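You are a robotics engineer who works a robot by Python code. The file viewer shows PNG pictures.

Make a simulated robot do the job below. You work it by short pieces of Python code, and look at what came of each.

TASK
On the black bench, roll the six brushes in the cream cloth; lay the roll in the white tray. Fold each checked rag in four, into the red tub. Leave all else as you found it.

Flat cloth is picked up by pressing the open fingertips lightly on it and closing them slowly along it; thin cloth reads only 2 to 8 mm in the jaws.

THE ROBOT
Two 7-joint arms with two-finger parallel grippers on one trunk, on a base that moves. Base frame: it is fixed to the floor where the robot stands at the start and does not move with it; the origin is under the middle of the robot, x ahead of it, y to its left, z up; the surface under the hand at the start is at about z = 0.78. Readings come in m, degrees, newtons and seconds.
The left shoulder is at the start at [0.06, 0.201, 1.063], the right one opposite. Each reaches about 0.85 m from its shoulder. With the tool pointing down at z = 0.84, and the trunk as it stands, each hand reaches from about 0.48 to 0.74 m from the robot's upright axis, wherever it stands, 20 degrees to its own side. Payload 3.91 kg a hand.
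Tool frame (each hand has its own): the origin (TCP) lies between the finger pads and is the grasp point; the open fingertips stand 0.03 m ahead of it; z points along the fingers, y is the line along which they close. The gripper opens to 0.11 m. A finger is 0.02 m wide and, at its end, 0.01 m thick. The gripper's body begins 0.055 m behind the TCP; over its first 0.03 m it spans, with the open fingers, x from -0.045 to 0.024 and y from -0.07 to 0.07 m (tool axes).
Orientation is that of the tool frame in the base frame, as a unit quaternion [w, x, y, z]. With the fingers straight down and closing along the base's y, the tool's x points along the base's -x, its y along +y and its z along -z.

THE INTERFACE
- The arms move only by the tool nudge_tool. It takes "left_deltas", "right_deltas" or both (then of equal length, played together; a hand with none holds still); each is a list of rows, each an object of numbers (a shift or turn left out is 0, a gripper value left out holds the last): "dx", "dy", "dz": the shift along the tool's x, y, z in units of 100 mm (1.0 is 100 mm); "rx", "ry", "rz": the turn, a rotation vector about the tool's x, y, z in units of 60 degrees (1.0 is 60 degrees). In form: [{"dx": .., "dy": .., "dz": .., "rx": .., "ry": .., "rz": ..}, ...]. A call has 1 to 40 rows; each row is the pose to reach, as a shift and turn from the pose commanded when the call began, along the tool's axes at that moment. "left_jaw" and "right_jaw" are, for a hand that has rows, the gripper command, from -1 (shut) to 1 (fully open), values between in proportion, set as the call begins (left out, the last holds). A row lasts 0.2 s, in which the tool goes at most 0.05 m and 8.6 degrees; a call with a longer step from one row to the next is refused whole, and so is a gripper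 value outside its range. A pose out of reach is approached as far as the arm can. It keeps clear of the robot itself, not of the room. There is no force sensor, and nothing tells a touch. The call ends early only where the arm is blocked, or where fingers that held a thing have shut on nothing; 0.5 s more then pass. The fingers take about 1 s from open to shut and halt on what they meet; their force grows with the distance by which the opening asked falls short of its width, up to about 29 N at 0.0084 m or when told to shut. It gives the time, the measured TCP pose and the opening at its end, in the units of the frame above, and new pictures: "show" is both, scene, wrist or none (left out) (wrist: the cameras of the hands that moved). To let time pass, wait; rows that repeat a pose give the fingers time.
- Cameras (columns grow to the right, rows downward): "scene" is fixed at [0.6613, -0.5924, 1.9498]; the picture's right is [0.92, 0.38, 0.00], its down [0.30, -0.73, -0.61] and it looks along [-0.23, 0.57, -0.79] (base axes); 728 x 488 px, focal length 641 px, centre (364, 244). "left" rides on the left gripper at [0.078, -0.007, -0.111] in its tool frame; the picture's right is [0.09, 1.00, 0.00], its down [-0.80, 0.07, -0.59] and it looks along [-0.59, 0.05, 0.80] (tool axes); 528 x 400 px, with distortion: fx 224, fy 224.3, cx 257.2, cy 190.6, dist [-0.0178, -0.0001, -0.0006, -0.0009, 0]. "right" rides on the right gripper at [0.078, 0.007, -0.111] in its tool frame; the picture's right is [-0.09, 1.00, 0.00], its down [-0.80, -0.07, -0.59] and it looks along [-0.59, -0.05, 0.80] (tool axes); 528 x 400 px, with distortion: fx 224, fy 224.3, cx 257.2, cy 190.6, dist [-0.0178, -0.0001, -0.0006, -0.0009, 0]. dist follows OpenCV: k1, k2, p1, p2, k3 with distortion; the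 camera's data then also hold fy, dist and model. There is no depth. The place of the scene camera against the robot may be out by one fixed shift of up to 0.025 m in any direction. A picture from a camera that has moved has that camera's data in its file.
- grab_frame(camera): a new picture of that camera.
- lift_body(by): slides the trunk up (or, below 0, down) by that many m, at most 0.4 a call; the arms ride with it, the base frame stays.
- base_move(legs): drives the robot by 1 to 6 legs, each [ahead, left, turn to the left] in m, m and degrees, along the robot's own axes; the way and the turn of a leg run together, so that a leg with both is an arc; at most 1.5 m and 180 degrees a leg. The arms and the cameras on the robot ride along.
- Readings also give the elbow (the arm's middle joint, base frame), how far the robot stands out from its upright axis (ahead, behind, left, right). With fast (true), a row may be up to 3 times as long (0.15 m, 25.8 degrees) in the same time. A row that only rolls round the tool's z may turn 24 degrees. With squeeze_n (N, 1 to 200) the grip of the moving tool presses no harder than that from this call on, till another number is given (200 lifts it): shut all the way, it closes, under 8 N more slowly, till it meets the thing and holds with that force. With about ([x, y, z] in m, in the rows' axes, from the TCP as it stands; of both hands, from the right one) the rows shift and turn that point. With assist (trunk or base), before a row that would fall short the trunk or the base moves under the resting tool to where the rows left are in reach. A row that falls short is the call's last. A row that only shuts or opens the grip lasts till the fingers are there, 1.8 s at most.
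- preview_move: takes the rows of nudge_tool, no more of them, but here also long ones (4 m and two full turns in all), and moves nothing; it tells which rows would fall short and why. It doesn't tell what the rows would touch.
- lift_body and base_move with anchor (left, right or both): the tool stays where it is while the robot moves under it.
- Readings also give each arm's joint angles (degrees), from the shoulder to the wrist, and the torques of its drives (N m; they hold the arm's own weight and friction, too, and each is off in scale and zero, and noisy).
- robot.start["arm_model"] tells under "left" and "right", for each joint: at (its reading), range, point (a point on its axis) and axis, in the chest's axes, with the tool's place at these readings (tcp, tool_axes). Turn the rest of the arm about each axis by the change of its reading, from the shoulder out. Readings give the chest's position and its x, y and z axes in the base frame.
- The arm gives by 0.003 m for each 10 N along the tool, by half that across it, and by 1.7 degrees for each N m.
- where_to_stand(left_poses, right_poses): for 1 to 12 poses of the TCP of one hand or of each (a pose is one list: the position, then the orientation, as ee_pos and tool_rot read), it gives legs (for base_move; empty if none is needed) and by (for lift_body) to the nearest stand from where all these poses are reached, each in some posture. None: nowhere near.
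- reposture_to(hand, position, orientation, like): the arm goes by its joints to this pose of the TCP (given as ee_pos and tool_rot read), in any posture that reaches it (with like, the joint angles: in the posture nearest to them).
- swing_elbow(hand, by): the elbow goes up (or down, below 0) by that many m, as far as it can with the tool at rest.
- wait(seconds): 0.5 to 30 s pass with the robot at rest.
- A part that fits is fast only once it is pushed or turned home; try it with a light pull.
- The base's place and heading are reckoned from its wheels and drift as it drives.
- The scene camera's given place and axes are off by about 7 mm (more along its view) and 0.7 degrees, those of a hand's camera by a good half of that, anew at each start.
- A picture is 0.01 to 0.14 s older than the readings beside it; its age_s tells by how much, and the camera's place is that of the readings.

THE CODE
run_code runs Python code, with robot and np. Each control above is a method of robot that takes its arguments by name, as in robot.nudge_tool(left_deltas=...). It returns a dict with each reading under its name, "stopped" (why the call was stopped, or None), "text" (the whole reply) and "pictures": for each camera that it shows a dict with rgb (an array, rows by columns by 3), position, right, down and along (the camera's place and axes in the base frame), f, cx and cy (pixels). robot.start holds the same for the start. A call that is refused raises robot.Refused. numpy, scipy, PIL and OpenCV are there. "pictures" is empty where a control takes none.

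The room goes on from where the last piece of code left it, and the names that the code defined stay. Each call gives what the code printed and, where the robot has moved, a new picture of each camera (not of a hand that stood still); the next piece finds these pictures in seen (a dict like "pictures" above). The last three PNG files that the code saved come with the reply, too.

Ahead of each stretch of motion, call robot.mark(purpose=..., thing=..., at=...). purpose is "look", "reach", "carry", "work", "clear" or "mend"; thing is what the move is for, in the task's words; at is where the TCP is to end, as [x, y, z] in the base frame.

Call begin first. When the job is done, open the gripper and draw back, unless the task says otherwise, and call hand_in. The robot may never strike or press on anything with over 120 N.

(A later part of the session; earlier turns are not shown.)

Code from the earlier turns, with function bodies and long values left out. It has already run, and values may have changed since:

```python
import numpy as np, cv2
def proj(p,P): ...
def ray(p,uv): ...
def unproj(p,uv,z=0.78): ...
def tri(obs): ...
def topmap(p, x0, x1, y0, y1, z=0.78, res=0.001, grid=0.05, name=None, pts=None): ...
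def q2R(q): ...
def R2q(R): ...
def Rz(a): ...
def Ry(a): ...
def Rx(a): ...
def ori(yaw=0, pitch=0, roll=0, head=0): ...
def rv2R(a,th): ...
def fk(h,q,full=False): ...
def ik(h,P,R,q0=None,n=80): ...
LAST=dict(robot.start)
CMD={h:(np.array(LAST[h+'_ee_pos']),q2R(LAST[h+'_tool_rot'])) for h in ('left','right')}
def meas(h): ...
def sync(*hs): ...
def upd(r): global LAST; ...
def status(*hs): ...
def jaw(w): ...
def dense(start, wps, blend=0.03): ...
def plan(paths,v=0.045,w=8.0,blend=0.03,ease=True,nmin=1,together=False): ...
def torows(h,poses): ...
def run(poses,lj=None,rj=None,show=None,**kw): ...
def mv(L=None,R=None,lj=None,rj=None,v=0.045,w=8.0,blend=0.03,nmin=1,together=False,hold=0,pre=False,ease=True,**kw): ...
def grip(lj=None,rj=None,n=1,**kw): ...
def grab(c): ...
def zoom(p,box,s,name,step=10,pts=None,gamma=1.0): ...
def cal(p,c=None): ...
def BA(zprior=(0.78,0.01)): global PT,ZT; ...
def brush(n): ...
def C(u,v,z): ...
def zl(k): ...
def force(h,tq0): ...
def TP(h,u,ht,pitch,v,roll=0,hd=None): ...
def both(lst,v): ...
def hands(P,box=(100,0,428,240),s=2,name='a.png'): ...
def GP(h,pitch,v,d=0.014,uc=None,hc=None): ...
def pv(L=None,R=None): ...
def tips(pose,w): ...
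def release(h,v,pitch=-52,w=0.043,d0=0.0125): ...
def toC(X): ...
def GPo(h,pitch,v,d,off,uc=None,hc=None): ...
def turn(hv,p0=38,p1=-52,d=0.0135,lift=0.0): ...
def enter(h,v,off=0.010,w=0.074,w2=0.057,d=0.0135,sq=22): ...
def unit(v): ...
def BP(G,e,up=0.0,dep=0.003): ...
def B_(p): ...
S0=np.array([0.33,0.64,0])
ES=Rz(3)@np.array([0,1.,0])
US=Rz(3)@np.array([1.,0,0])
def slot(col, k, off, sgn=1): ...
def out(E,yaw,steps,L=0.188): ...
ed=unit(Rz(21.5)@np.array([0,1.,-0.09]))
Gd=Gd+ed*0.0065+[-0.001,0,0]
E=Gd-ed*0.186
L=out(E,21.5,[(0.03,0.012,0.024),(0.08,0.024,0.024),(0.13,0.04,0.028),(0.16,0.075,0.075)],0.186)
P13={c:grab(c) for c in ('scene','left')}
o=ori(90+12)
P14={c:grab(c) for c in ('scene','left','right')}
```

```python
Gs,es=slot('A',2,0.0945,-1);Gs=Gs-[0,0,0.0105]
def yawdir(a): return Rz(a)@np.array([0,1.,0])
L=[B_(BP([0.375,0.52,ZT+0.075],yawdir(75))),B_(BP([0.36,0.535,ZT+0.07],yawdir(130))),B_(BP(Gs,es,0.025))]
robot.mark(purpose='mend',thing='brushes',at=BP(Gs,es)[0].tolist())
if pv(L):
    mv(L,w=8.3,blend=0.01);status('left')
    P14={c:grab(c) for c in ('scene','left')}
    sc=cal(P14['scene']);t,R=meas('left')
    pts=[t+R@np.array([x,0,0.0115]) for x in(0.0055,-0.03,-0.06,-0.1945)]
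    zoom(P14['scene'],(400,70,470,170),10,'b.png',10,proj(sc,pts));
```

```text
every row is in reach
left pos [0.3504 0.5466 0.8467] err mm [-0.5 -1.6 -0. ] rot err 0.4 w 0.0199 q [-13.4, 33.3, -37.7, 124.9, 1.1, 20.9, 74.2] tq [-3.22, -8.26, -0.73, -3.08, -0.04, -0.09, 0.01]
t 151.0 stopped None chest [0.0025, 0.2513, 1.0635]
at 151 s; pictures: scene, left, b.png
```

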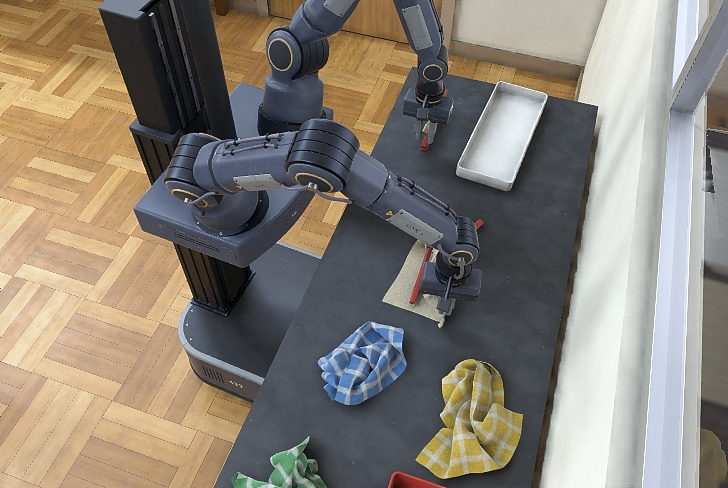

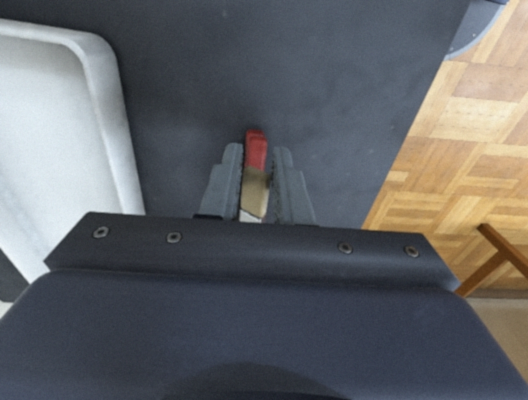

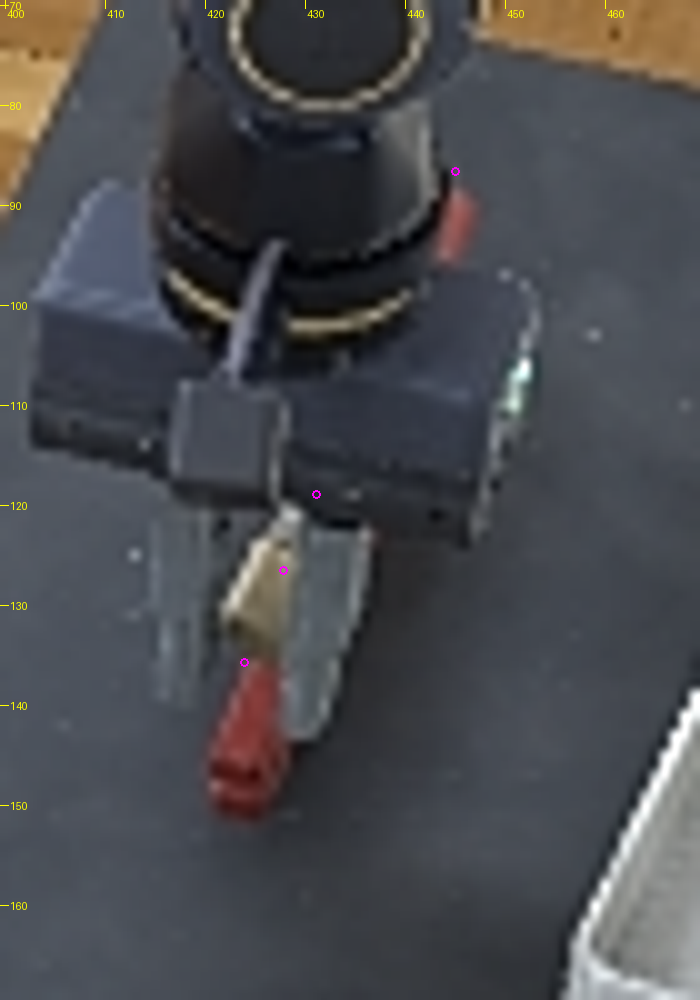

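```python
def slot(col,k,off,sgn=1):
    c=S0+US*(0.0145 if col=='A' else -0.019)+np.array([0,0,ZT+0.0058+0.0101*k])
    return c+ES*off*sgn,ES*sgn
Gs,es=slot('B',0,0.098,-1)
mv([B_(BP(Gs,es,0.03)),B_(BP(Gs,es,-0.0005))],v=0.018,blend=0.012)
grip(lj=0.027)
p=CMD['left']
L=[(p[0]+[0,0,0.05],p[1]),B_(BP([0.42,0.46,ZT+0.10],yawdir(100))),B_(BP([0.53,0.33,ZT+0.11],yawdir(-10)))]
mv(L,w=8.3,blend=0.02);status('left')
P15={c:grab(c) for c in ('scene','left')}
topmap(cal(P15['left']),0.40,0.65,0.15,0.45,name='m1.png',z=ZT+0.0105,res=0.00025,grid=0.02)
zoom(P15['scene'],(400,70,470,170),10,'b.png',10);
```

```text
left pos [0.5298 0.3297 0.916 ] err mm [-1.7 -2.1 -0.2] rot err 0.4 w 0.0269 q [-8.3, 49.3, 11.9, 83.4, -33.7, 59.0, -62.8] tq [-3.8, -14.18, 3.59, -7.03, -0.05, 0.06, 0.01]
t 159.7 stopped None chest [0.0029, 0.2509, 1.0635]
at 160 s; pictures: scene, left, m1.png, b.png
```

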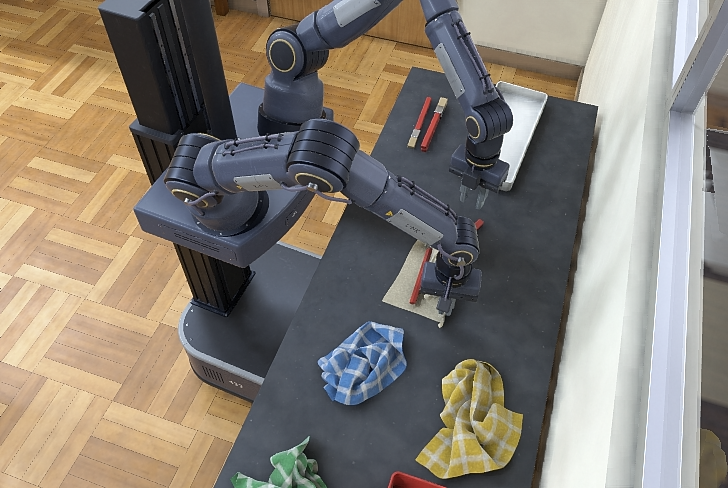

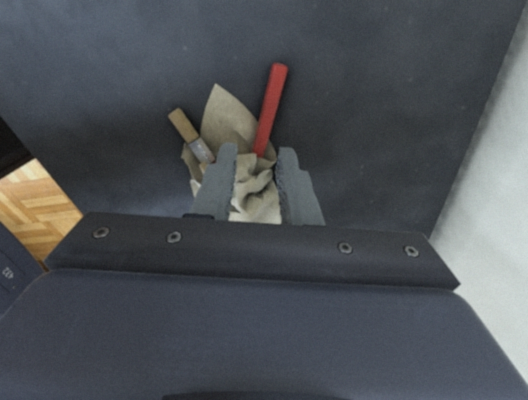

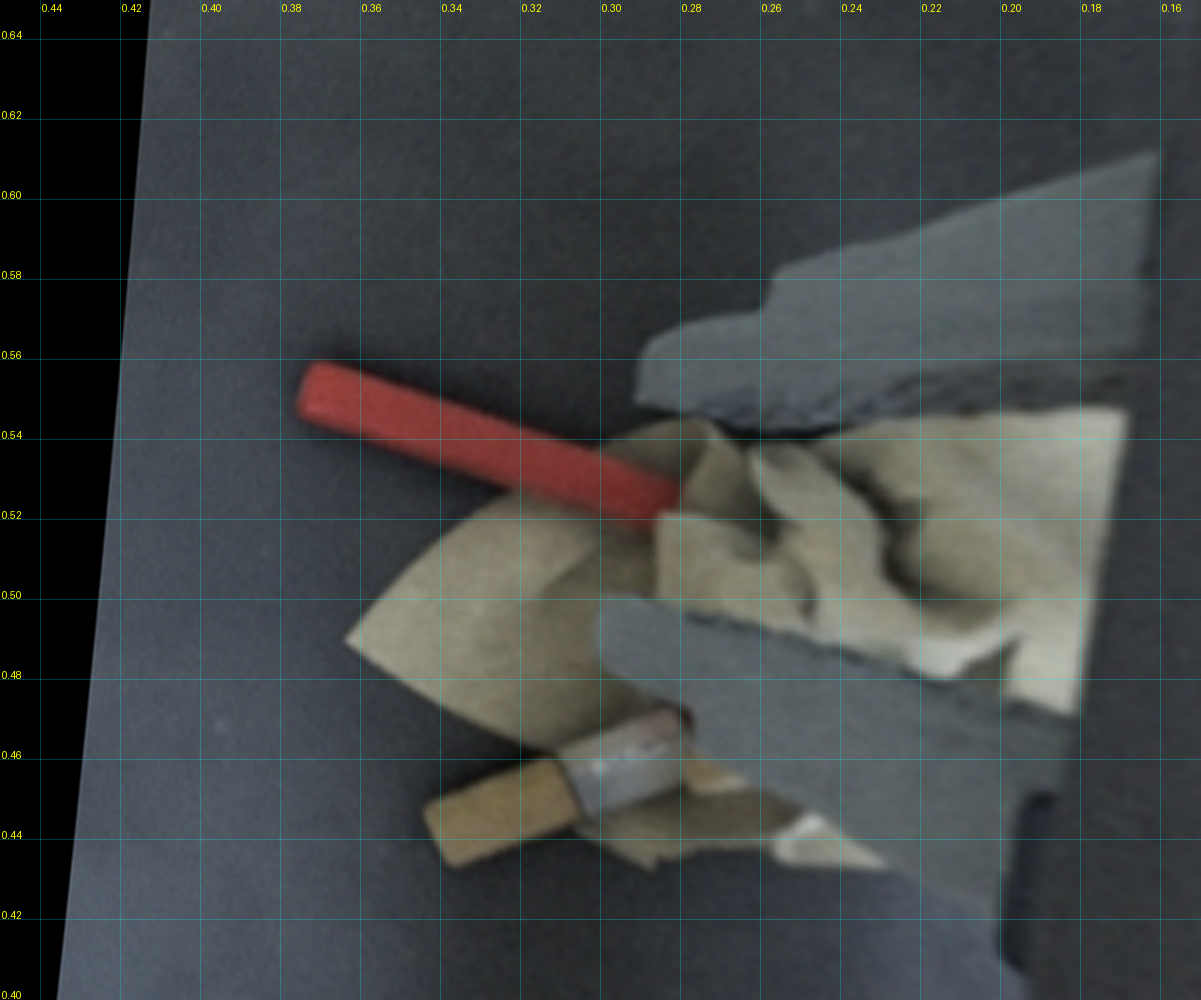

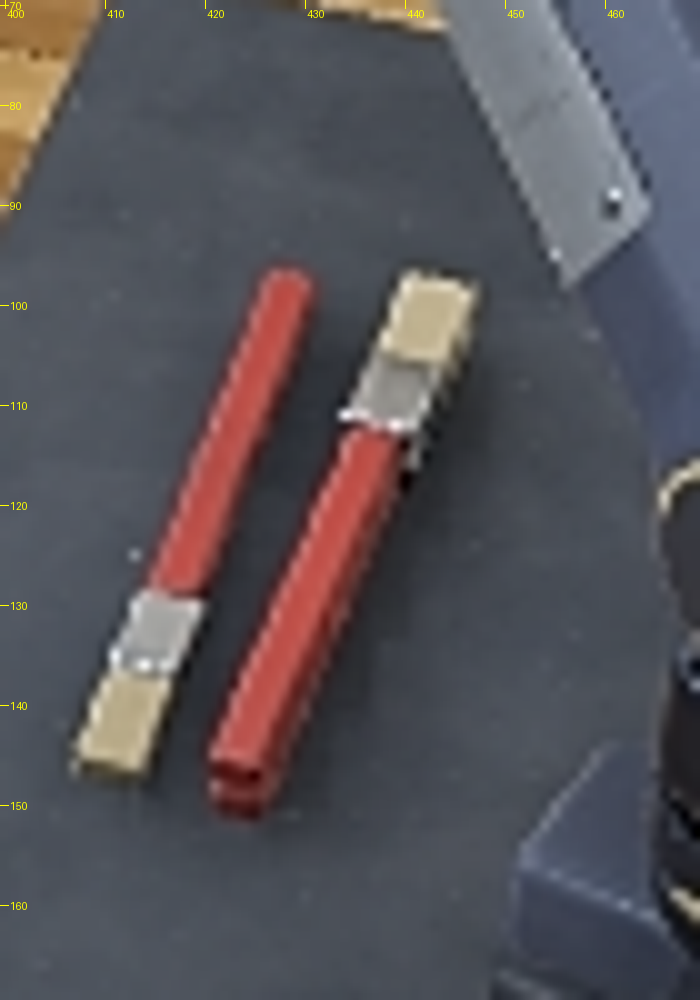

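```python
ed=unit(Rz(21.5)@np.array([0,1.,-0.07]));Gd=np.array([0.4465,0.3245,ZT+0.007])
mv([B_(BP(Gd,ed,0.06)),B_(BP(Gd,ed,0.03))],lj=0.034,v=0.035);status('left')
Pq=cal(grab('left'));topmap(Pq,0.40,0.52,0.24,0.38,name='m1.png',z=ZT+0.012,res=0.00015,grid=0.01,pts=tips(BP(Gd,ed),0.034));
```

```text
left pos [0.4448 0.3288 0.8431] err mm [-1.7 -1.2  0. ] rot err 0.2 w 0.0339 q [-13.8, 47.5, 0.8, 106.2, -32.5, 33.1, -25.7] tq [-3.44, -12.11, 2.33, -4.36, -0.09, -0.07, 0.03]
t 161.3 stopped None chest [0.0029, 0.2508, 1.0635]
at 161 s; pictures: scene, left, m1.png
```

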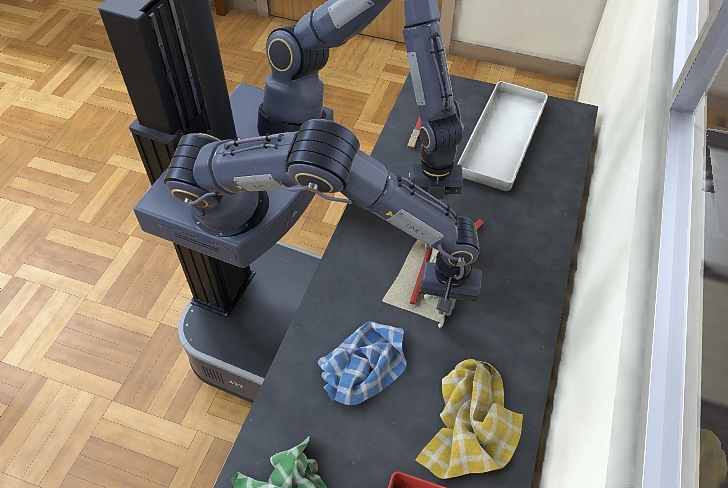

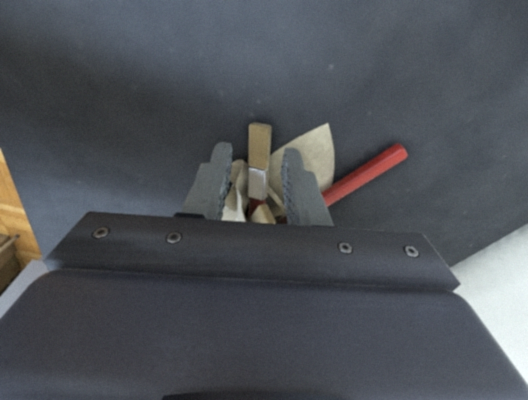

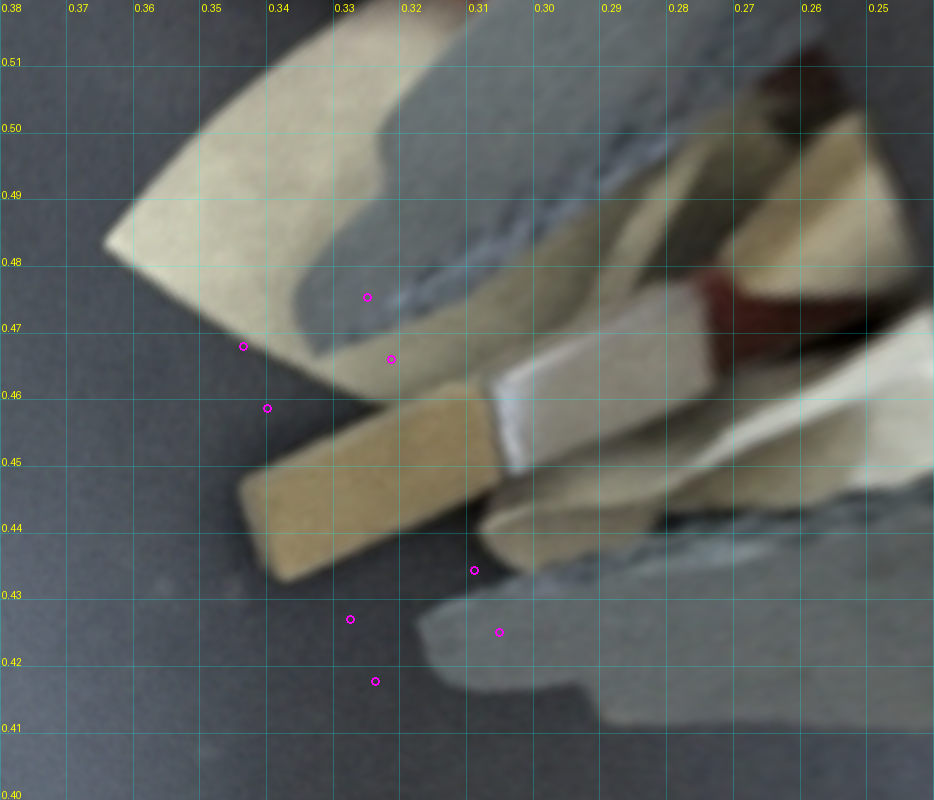

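```python
Gd=np.array([0.4455,0.3275,ZT+0.007])
mv([B_(BP(Gd,ed,0.012)),B_(BP(Gd,ed))],v=0.018);grip(lj=0,squeeze_n=200);status('left')
E=Gd-ed*0.186
L=out(E,21.5,[(0.03,0.012,0.02),(0.08,0.022,0.022),(0.15,0.035,0.028),(0.19,0.06,0.06)],0.186)
mv(L,v=0.03,blend=0.015);status('left')
P15={c:grab(c) for c in ('scene','left')}
zoom(P15['scene'],(380,100,520,330),5,'b.png',10);zoom(P15['left'],(200,110,320,230),6,'a.png',10);
```

```text
left pos [0.4442 0.3301 0.8134] err mm [-2.1 -1.   0.3] rot err 0.2 w 0.0179 q [-13.4, 51.7, -0.9, 105.7, -33.9, 29.1, -24.9] tq [-3.73, -12.1, 2.32, -4.08, -0.05, -0.04, 0.04]
t 163.2 stopped None chest [0.0028, 0.2508, 1.0635]
left pos [0.3754 0.5051 0.8667] err mm [-1.8 -1.4  0.5] rot err 0.4 w 0.0179 q [5.2, 28.3, -4.0, 121.9, -36.5, 31.8, -45.2] tq [-2.82, -8.87, 1.82, -4.4, -0.11, 0.04, 0.08]
t 165.3 stopped None chest [0.0025, 0.2513, 1.0635]
at 165 s; pictures: scene, left, b.png, a.png
```

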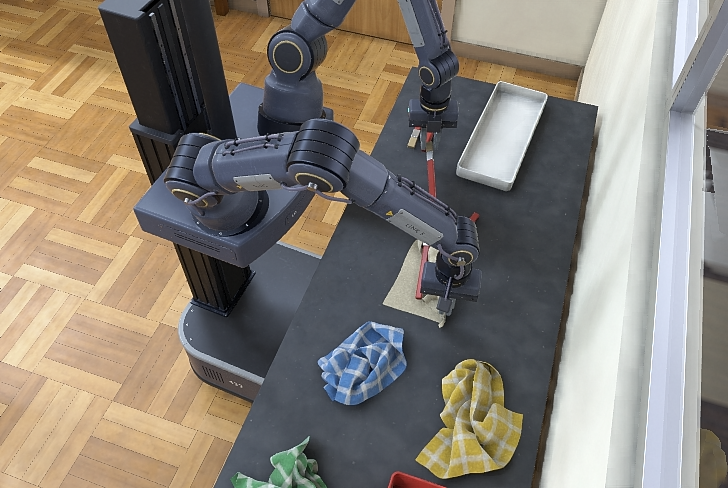

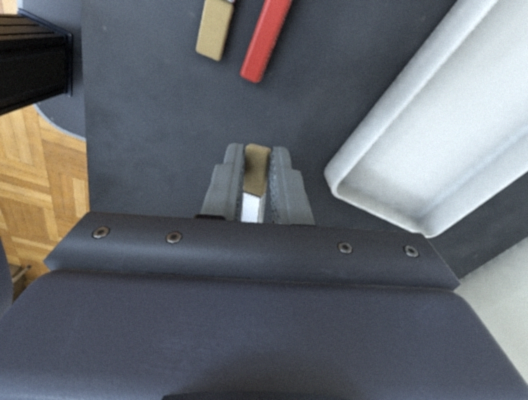

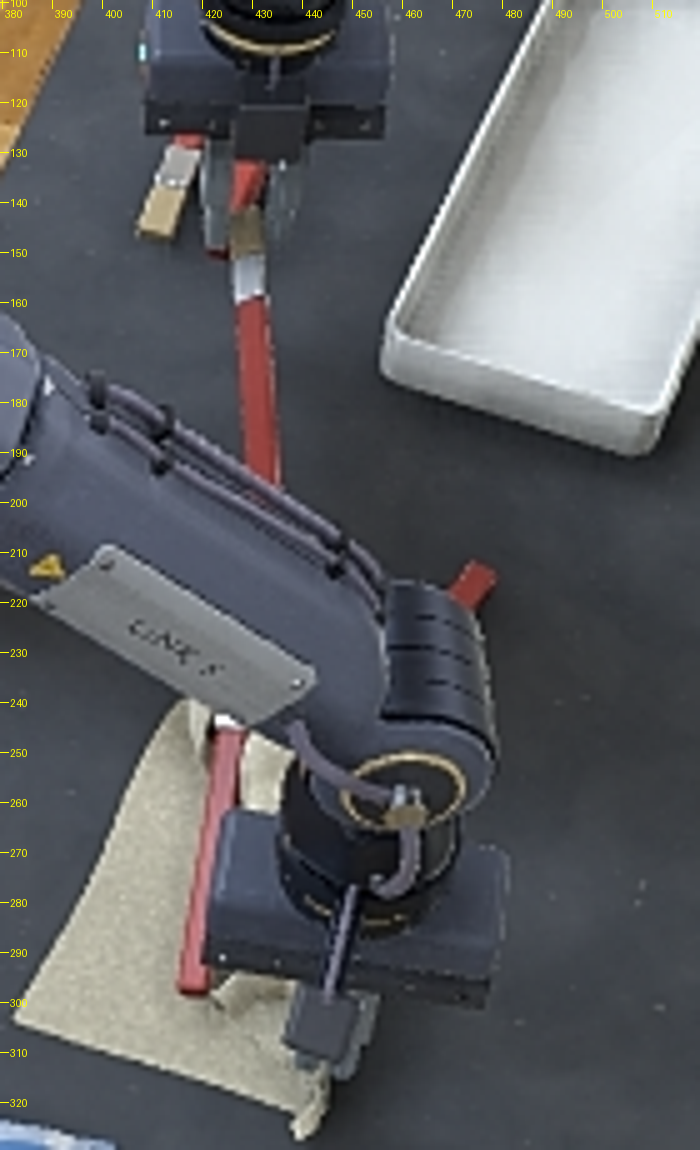

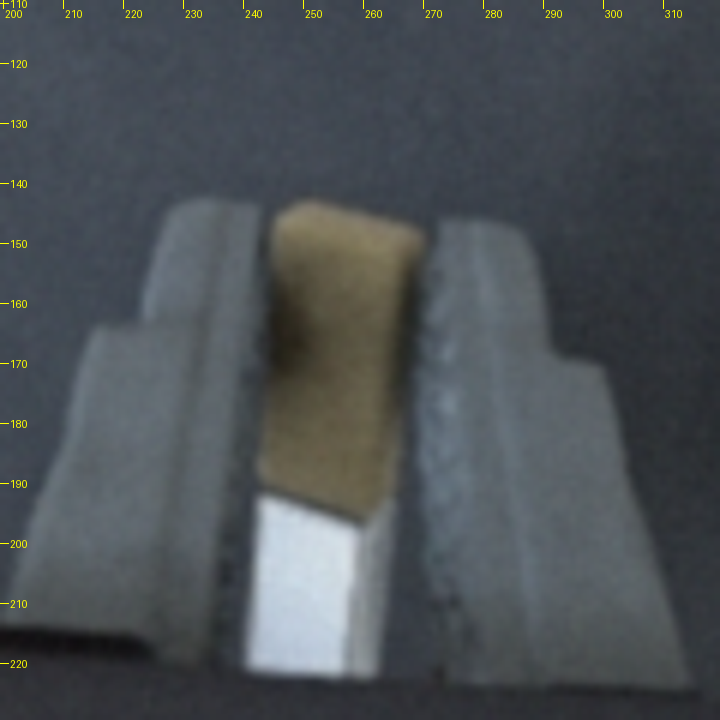

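```python
Gs,es=slot('A',2,0.086);Gs=Gs+[0,0,0.002]
ps=plan({'left':[B_(BP([0.35,0.66,ZT+0.075],es)),B_(BP(Gs,es,0.035)),B_(BP(Gs,es,0.006))]},blend=0.02);ps['left']+=[B_(BP(Gs,es,0.002)),B_(BP(Gs,es))]
run(ps);grip(lj=0.027)
p=CMD['left']
sc=cal(P15['scene']);ge=unproj(sc,(475.5,213.5),ZT+0.0105);print(ge)
eg=yawdir(-12);Gg=ge-eg*0.03-[0,0,0.005]
mv([(p[0]+[0,0,0.045],p[1]),B_(BP([0.48,0.45,ZT+0.085],eg)),B_(BP(Gg,eg,0.06))],blend=0.025);status('left')
P15={c:grab(c) for c in ('scene','left')}
topmap(cal(P15['left']),0.44,0.60,0.2,0.42,name='m1.png',z=ZT+0.0105,res=0.0002,grid=0.01,pts=tips(BP(Gg,eg),0.027))
zoom(P15['scene'],(400,70,470,170),10,'b.png',10);
```

```text
[0.53662509 0.38713272 0.79000741]
left pos [0.53   0.3564 0.8723] err mm [-1.9 -3.2  0.6] rot err 0.2 w 0.0269 q [-5.2, 51.7, 9.2, 85.9, -34.7, 52.4, -66.6] tq [-3.79, -14.1, 3.48, -5.8, -0.1, -0.06, 0.02]
t 174.4 stopped None chest [0.0029, 0.2509, 1.0635]
at 174 s; pictures: scene, left, m1.png, b.png
```

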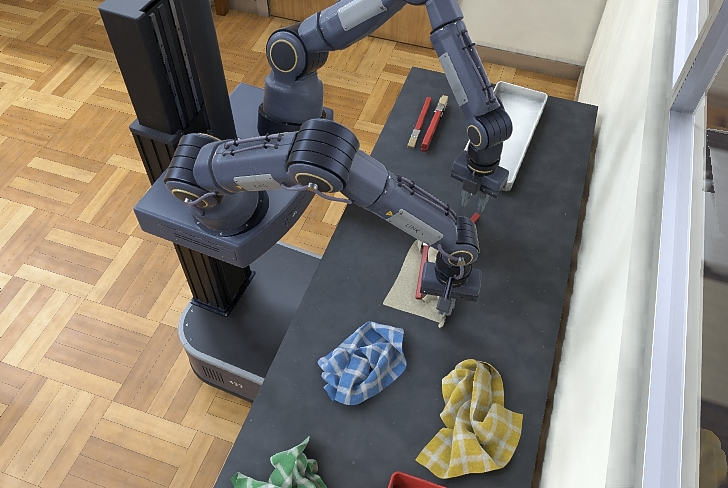

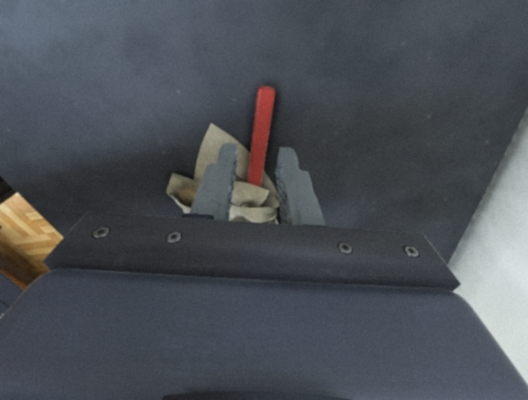

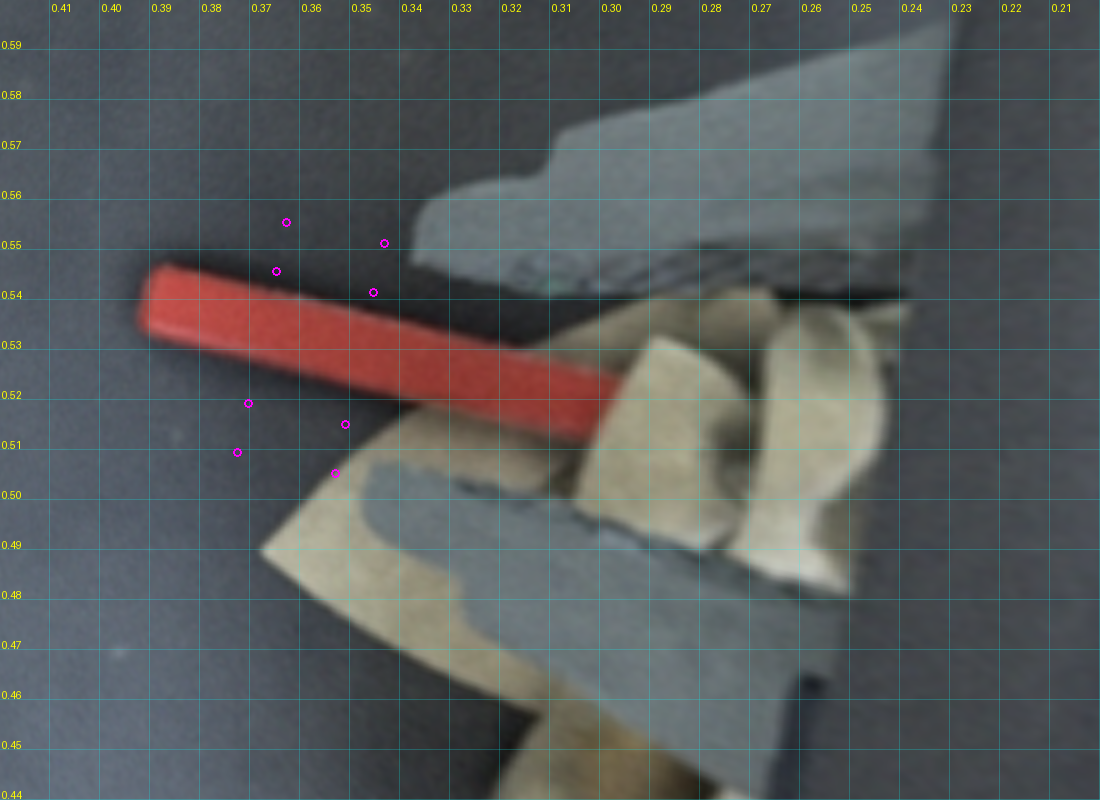

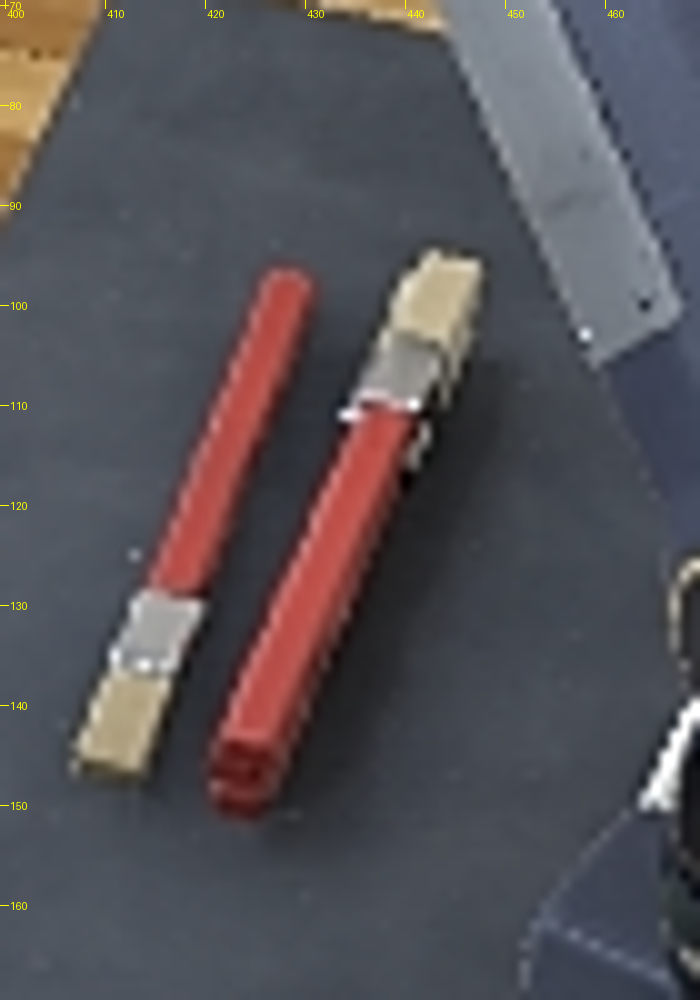

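```python
eg=yawdir(-14);Gg=np.array([0.5345,0.367,ZT+0.0055])
mv([B_(BP(Gg,eg,0.02)),B_(BP(Gg,eg))],v=0.022);grip(lj=0);status('left')
assert 0.011<LAST['left_gripper_width']<0.017
E=Gg-eg*0.175
L=out(E,-14,[(0.03,0.025,0.008),(0.07,0.056,0.009),(0.13,0.065,0.012),(0.18,0.075,0.03)],0.175)
mv(L,v=0.025,blend=0.015);status()
P15={c:grab(c) for c in ('scene','left')}
zoom(P15['scene'],(380,100,520,330),5,'b.png',10);
```

```text
left pos [0.5344 0.3671 0.8122] err mm [-1.6 -1.7  0.5] rot err 0.2 w 0.0137 q [-2.8, 58.3, 7.2, 84.9, -37.7, 46.0, -68.2] tq [-4.53, -14.79, 3.47, -4.98, -0.01, -0.02, 0.04]
t 177.8 stopped None chest [0.003, 0.2509, 1.0635]
left pos [0.5754 0.5296 0.8807] err mm [-1.  -1.4  0.4] rot err 0.4 w 0.0137 q [1.9, 49.1, -0.6, 79.8, -43.9, 54.1, -79.3] tq [-4.79, -14.8, 2.24, -6.25, -0.36, 0.06, 0.06]
right pos [0.5544 0.0999 0.8302] err mm [-0.6 -0.1  0.2] rot err 0.1 w 0.0027 q [-5.4, 56.7, -1.0, 80.6, -26.4, 47.5, -78.8] tq [-5.96, -16.97, 1.48, -4.39, -0.04, -0.02, -0.04]
t 180.2 stopped None chest [0.003, 0.2512, 1.0635]
at 180 s; pictures: scene, left, b.png
```

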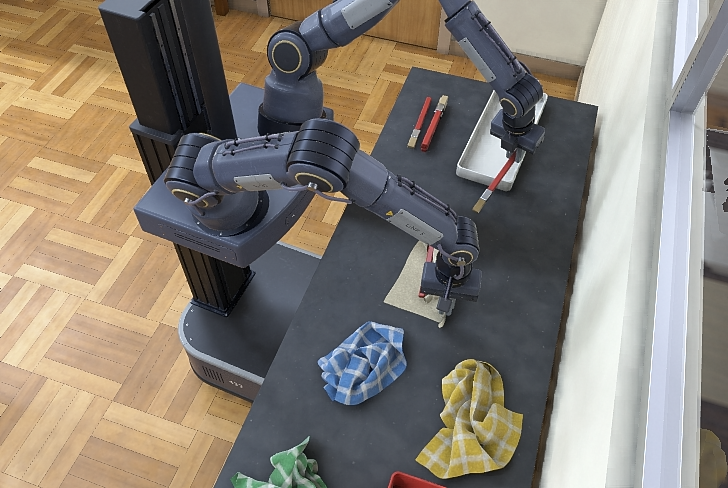

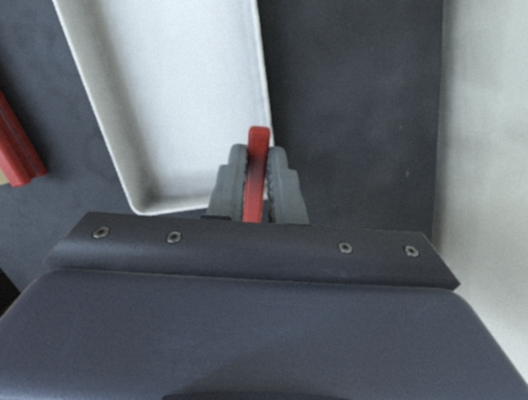

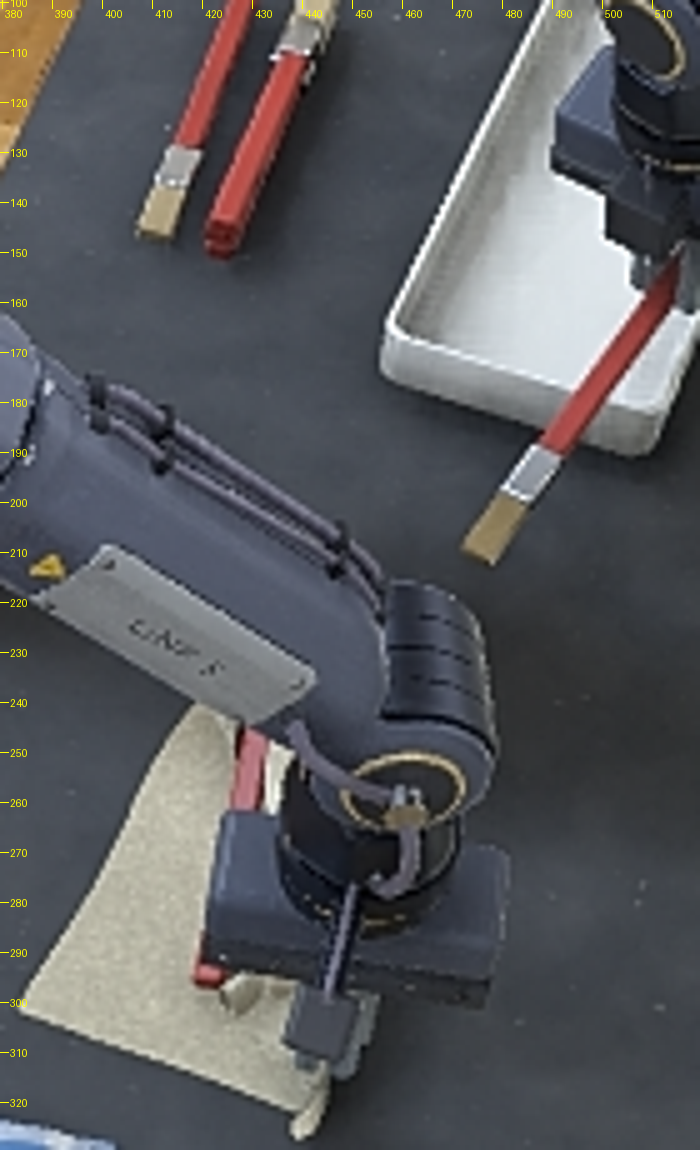

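```python
sc=cal(P15['scene'])
b0t,b0e=unproj(sc,(410.4,145.7),ZT+0.01),unproj(sc,(428.3,96.6),ZT+0.01)
a2t,a2e=unproj(sc,(444.8,95.3),ZT+0.03),unproj(sc,(423.5,143.3),ZT+0.03)
print(b0t,b0e,a2e,a2t,slot('B',0,0)[0],slot('A',0,0)[0])
cB=(b0t+b0e)/2;eB=unit(b0e-b0t)
Gs=cB+eB*0.075;Gs[2]=ZT+0.0058+0.0101
L=[B_(BP([0.55,0.56,ZT+0.08],yawdir(-8))),B_(BP([0.36,0.69,ZT+0.08],eB)),B_(BP(Gs,eB,0.045)),B_(BP(Gs,eB,0.006))]
o=ori(90+8);p=CMD['right']
R=[(p[0]+[0,0,0.04],p[1]),([0.48,0.17,0.915],o)]
ps=plan({'left':L,'right':R},blend=0.02);ps['left']+=[B_(BP(Gs,eB,0.002)),B_(BP(Gs,eB))];ps['right']=[CMD['right']]*2+ps['right']
run(ps,rj=0.03);status()
P16={c:grab(c) for c in ('scene','left','right')}
topmap(cal(P16['right']),0.36,0.62,0.04,0.36,name='m1.png',z=ZT+0.01,res=0.00025,grid=0.02)
zoom(P16['scene'],(370,190,500,330),8,'b.png',10);
```

```text
[0.31807243 0.54094617 0.78950741] [0.29656416 0.74041402 0.78950741] [0.35153326 0.54177778 0.80950741] [0.34217374 0.73922685 0.80950741] [0.31102604 0.63900562 0.78530741] [0.34448013 0.64075887 0.78530741]
left pos [0.2993 0.716  0.8226] err mm [-1.5 -1.   0.5] rot err 0.4 w 0.0137 q [46.4, 27.0, -1.7, 114.0, -29.2, 26.6, -106.9] tq [-1.98, -11.66, 1.2, -3.2, -0.05, -0.06, 0.04]
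right pos [0.4796 0.1688 0.9155] err mm [-0.4 -1.2  0.5] rot err 0.2 w 0.0296 q [-19.0, 43.2, -1.8, 95.1, -23.5, 50.3, -64.2] tq [-4.94, -14.23, 1.35, -4.73, -0.04, 0.01, -0.04]
t 183.9 stopped None chest [0.0019, 0.252, 1.0626]
at 184 s; pictures: scene, right, left, m1.png, b.png
```

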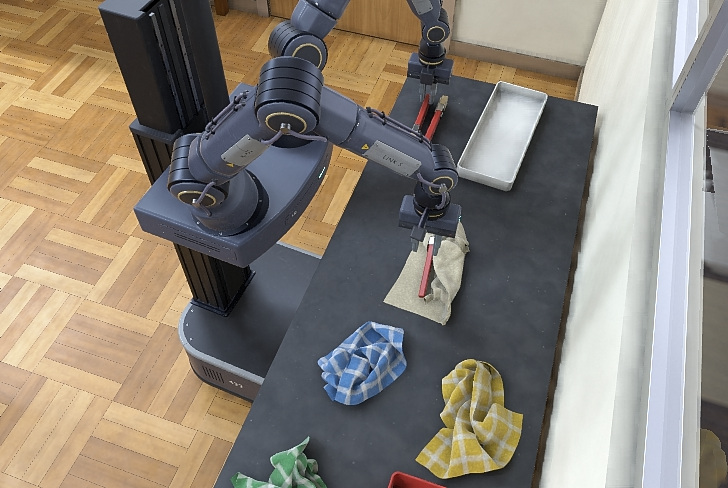

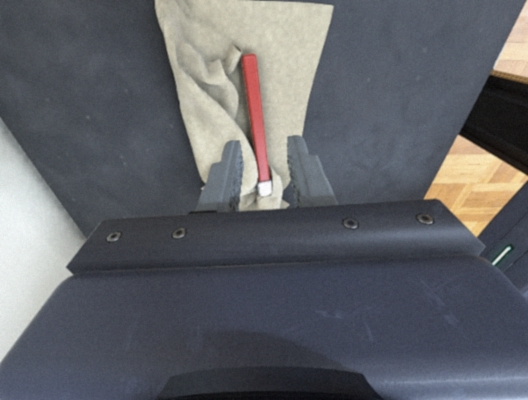

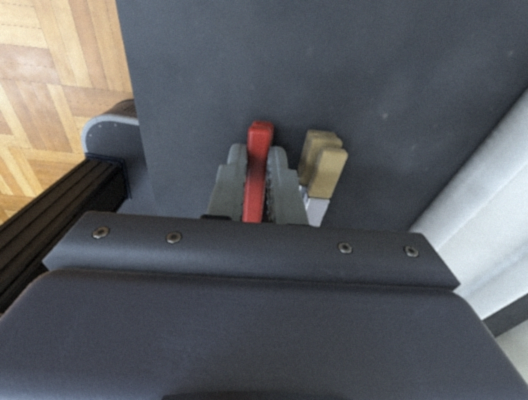

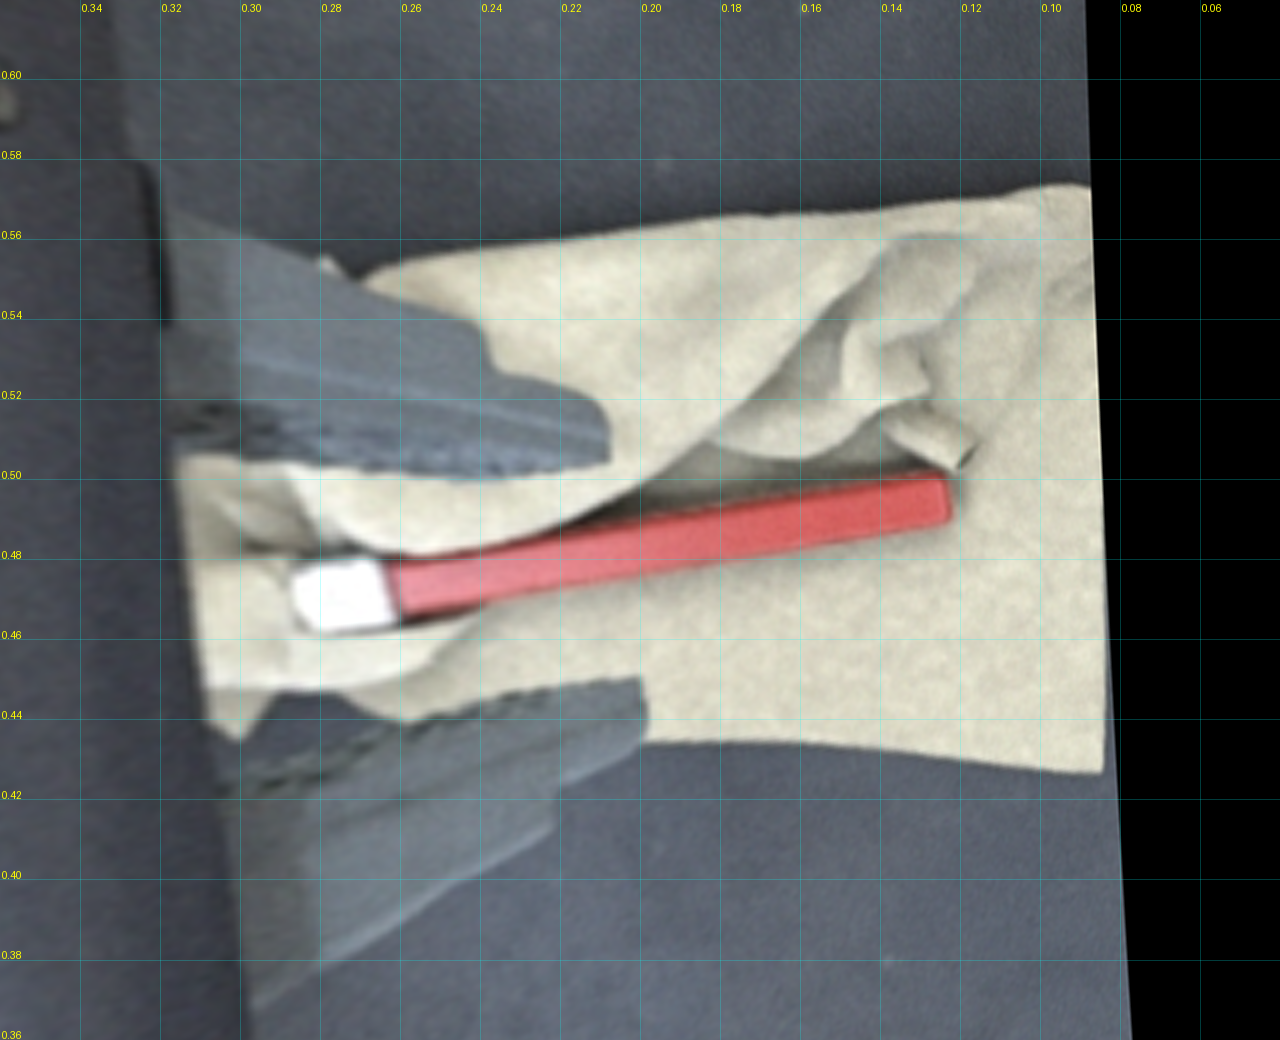

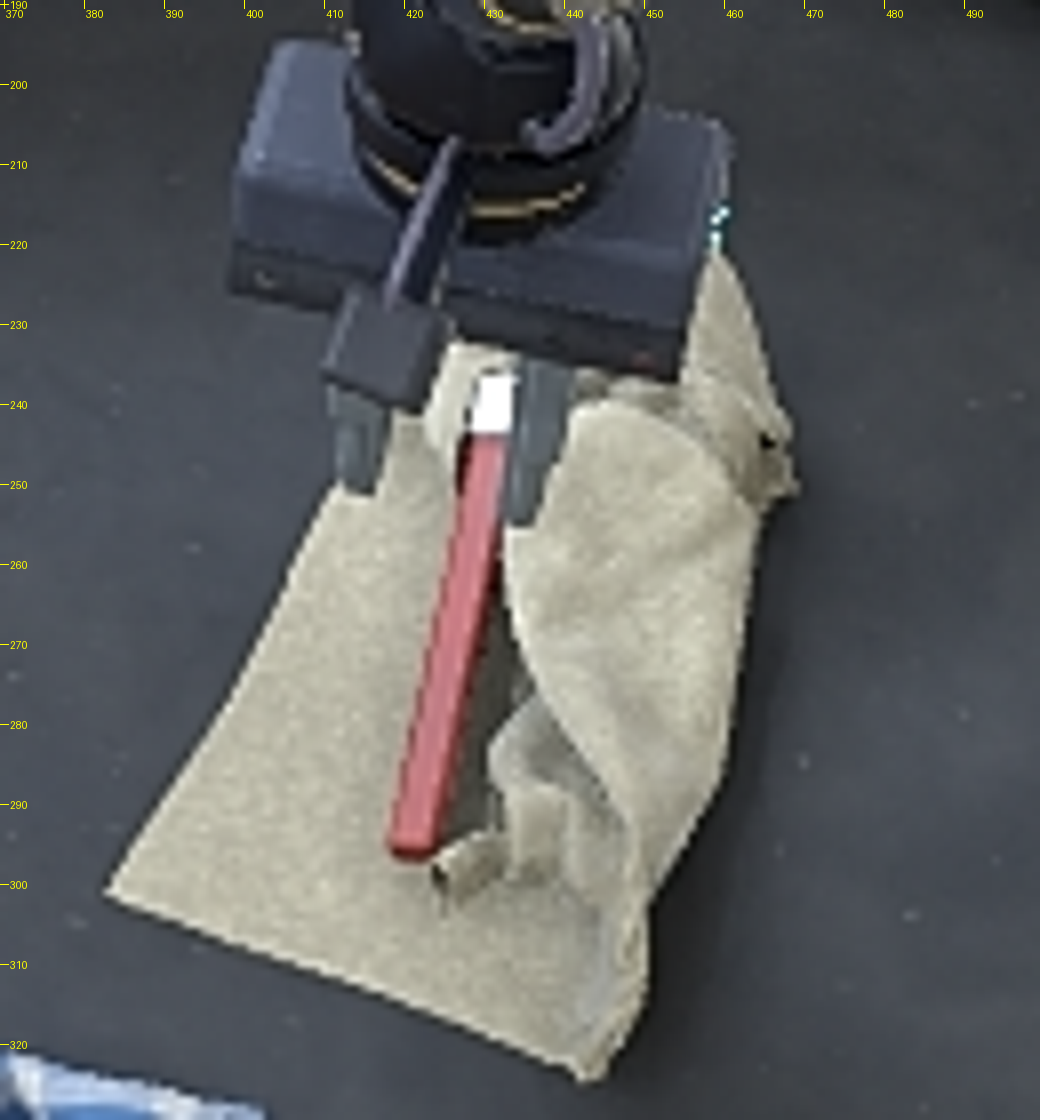

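```python
pr,sc=cal(P16['right']),cal(P16['scene'])
ze,e1=tri([(pr,(249.5,55.5)),(sc,(420.8,295))]);zj,e2=tri([(pr,(264.5,181.5)),(sc,(430,243.5))]);print(ze,e1,zj,e2)
ez=unit(ze-zj);Gz=ze-ez*0.035-[0,0,0.005]
p=CMD['left']
L=[(p[0]+[0,0,0.05],p[1]),([0.44,0.44,0.90],ori(-85)),([0.485,0.35,0.895],ori(-85))]
R=[BP(Gz,ez,0.05),BP(Gz,ez,0.0,0.002)]
ps=plan({'left':L,'right':R},blend=0.02);ps['left']=[CMD['left']]*2+ps['left'];ps['right']+=[ps['right'][-1]]*2
run(ps,lj=0.022,rj=0.025);status()
P17={c:grab(c) for c in ('scene','left','right')}
topmap(cal(P17['left']),0.40,0.60,0.22,0.44,name='m1.png',z=ZT+0.006,res=0.0002,grid=0.01);
```

```text
[0.49500234 0.1238884  0.79007607] [array([-0.4,  0.1]), array([-0.2, -0. ])] [0.4734971  0.24080518 0.8196971 ] [array([ 0.5, -1. ]), array([ 0.4, -0.4])]
left pos [0.4831 0.3484 0.8952] err mm [-1.9 -1.6  0.2] rot err 0.2 w 0.0226 q [-9.4, 44.3, 7.1, 96.5, -32.8, 49.5, -46.0] tq [-3.78, -12.33, 3.4, -6.14, -0.07, -0.02, 0.03]
right pos [0.4899 0.1501 0.8208] err mm [-0.2 -0.5  0.1] rot err 0.2 w 0.025 q [-0.9, 53.0, 5.6, 94.3, -17.6, 37.2, -81.7] tq [-5.77, -15.3, 2.29, -3.5, 0.13, 0.05, 0.02]
t 187.8 stopped None chest [0.0026, 0.2509, 1.0626]
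at 188 s; pictures: scene, right, left, m1.png
```

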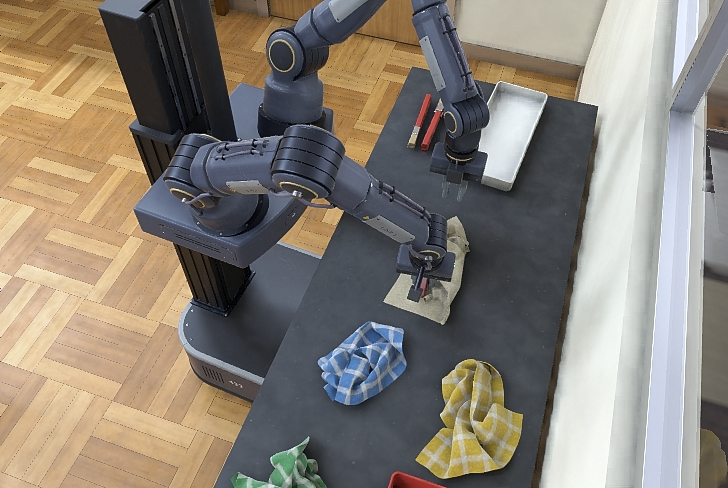

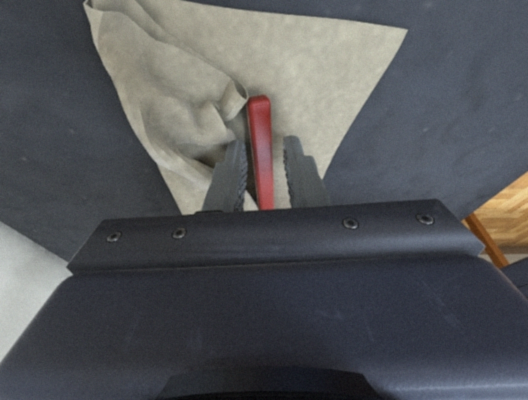

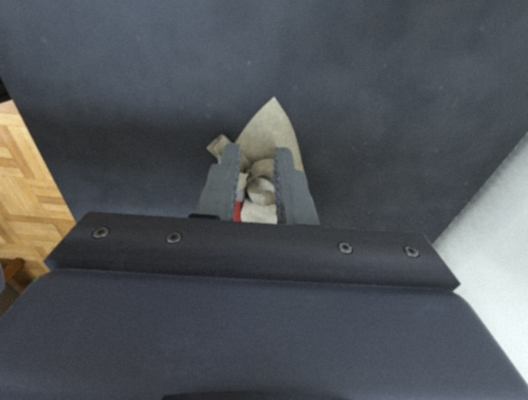

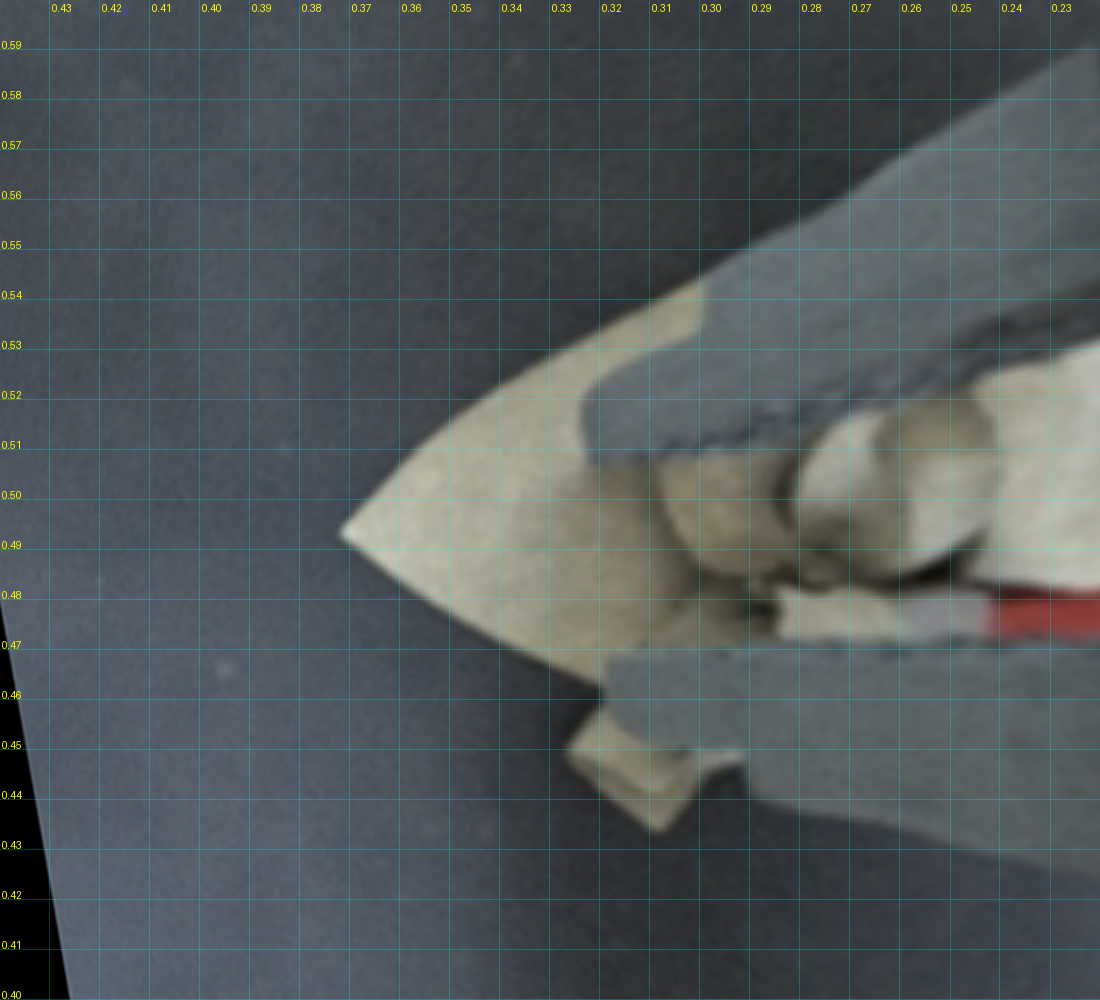

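```python
zj=np.array([0.4735,0.254,ZT+0.0205]);ez=unit(ze-zj);Gz=ze-ez*0.035-[0,0,0.005]
L=[([0.502,0.305,0.85],ori(-85)),([0.502,0.305,0.8115],ori(-85))]
mv(L,[BP(Gz,ez,0,0.003)],lj=0.004,v=0.022);status()
grip(rj=0,squeeze_n=200);status('right')
tqr=np.array(LAST['right_joint torques'])
P17={c:grab(c) for c in ('scene','left','right')};hands(P17,(120,0,400,230),3)
```

```text
left pos [0.4999 0.3039 0.8122] err mm [-2.1 -1.1  0.7] rot err 0.2 w 0.0031 q [-12.5, 59.1, 4.4, 89.4, -35.4, 42.7, -40.9] tq [-4.38, -14.09, 3.24, -4.39, -0.07, -0.06, 0.05]
right pos [0.489  0.1556 0.8146] err mm [-0.6 -0.7 -0. ] rot err 0.3 w 0.025 q [-11.6, 54.7, -2.8, 94.3, -22.3, 36.7, -71.2] tq [-5.46, -15.2, 1.3, -3.66, -0.02, 0.03, -0.01]
t 189.5 stopped None chest [0.0027, 0.2509, 1.0626]
right pos [0.4884 0.1559 0.8148] err mm [-1.2 -0.4  0.2] rot err 0.4 w 0.0137 q [-11.7, 54.5, -2.8, 94.8, -22.4, 36.0, -71.0] tq [-5.49, -15.56, 1.41, -3.41, 0.02, -0.02, -0.03]
t 190.2 stopped None chest [0.0027, 0.2508, 1.0626]
at 190 s; pictures: scene, right, left, a.png
```

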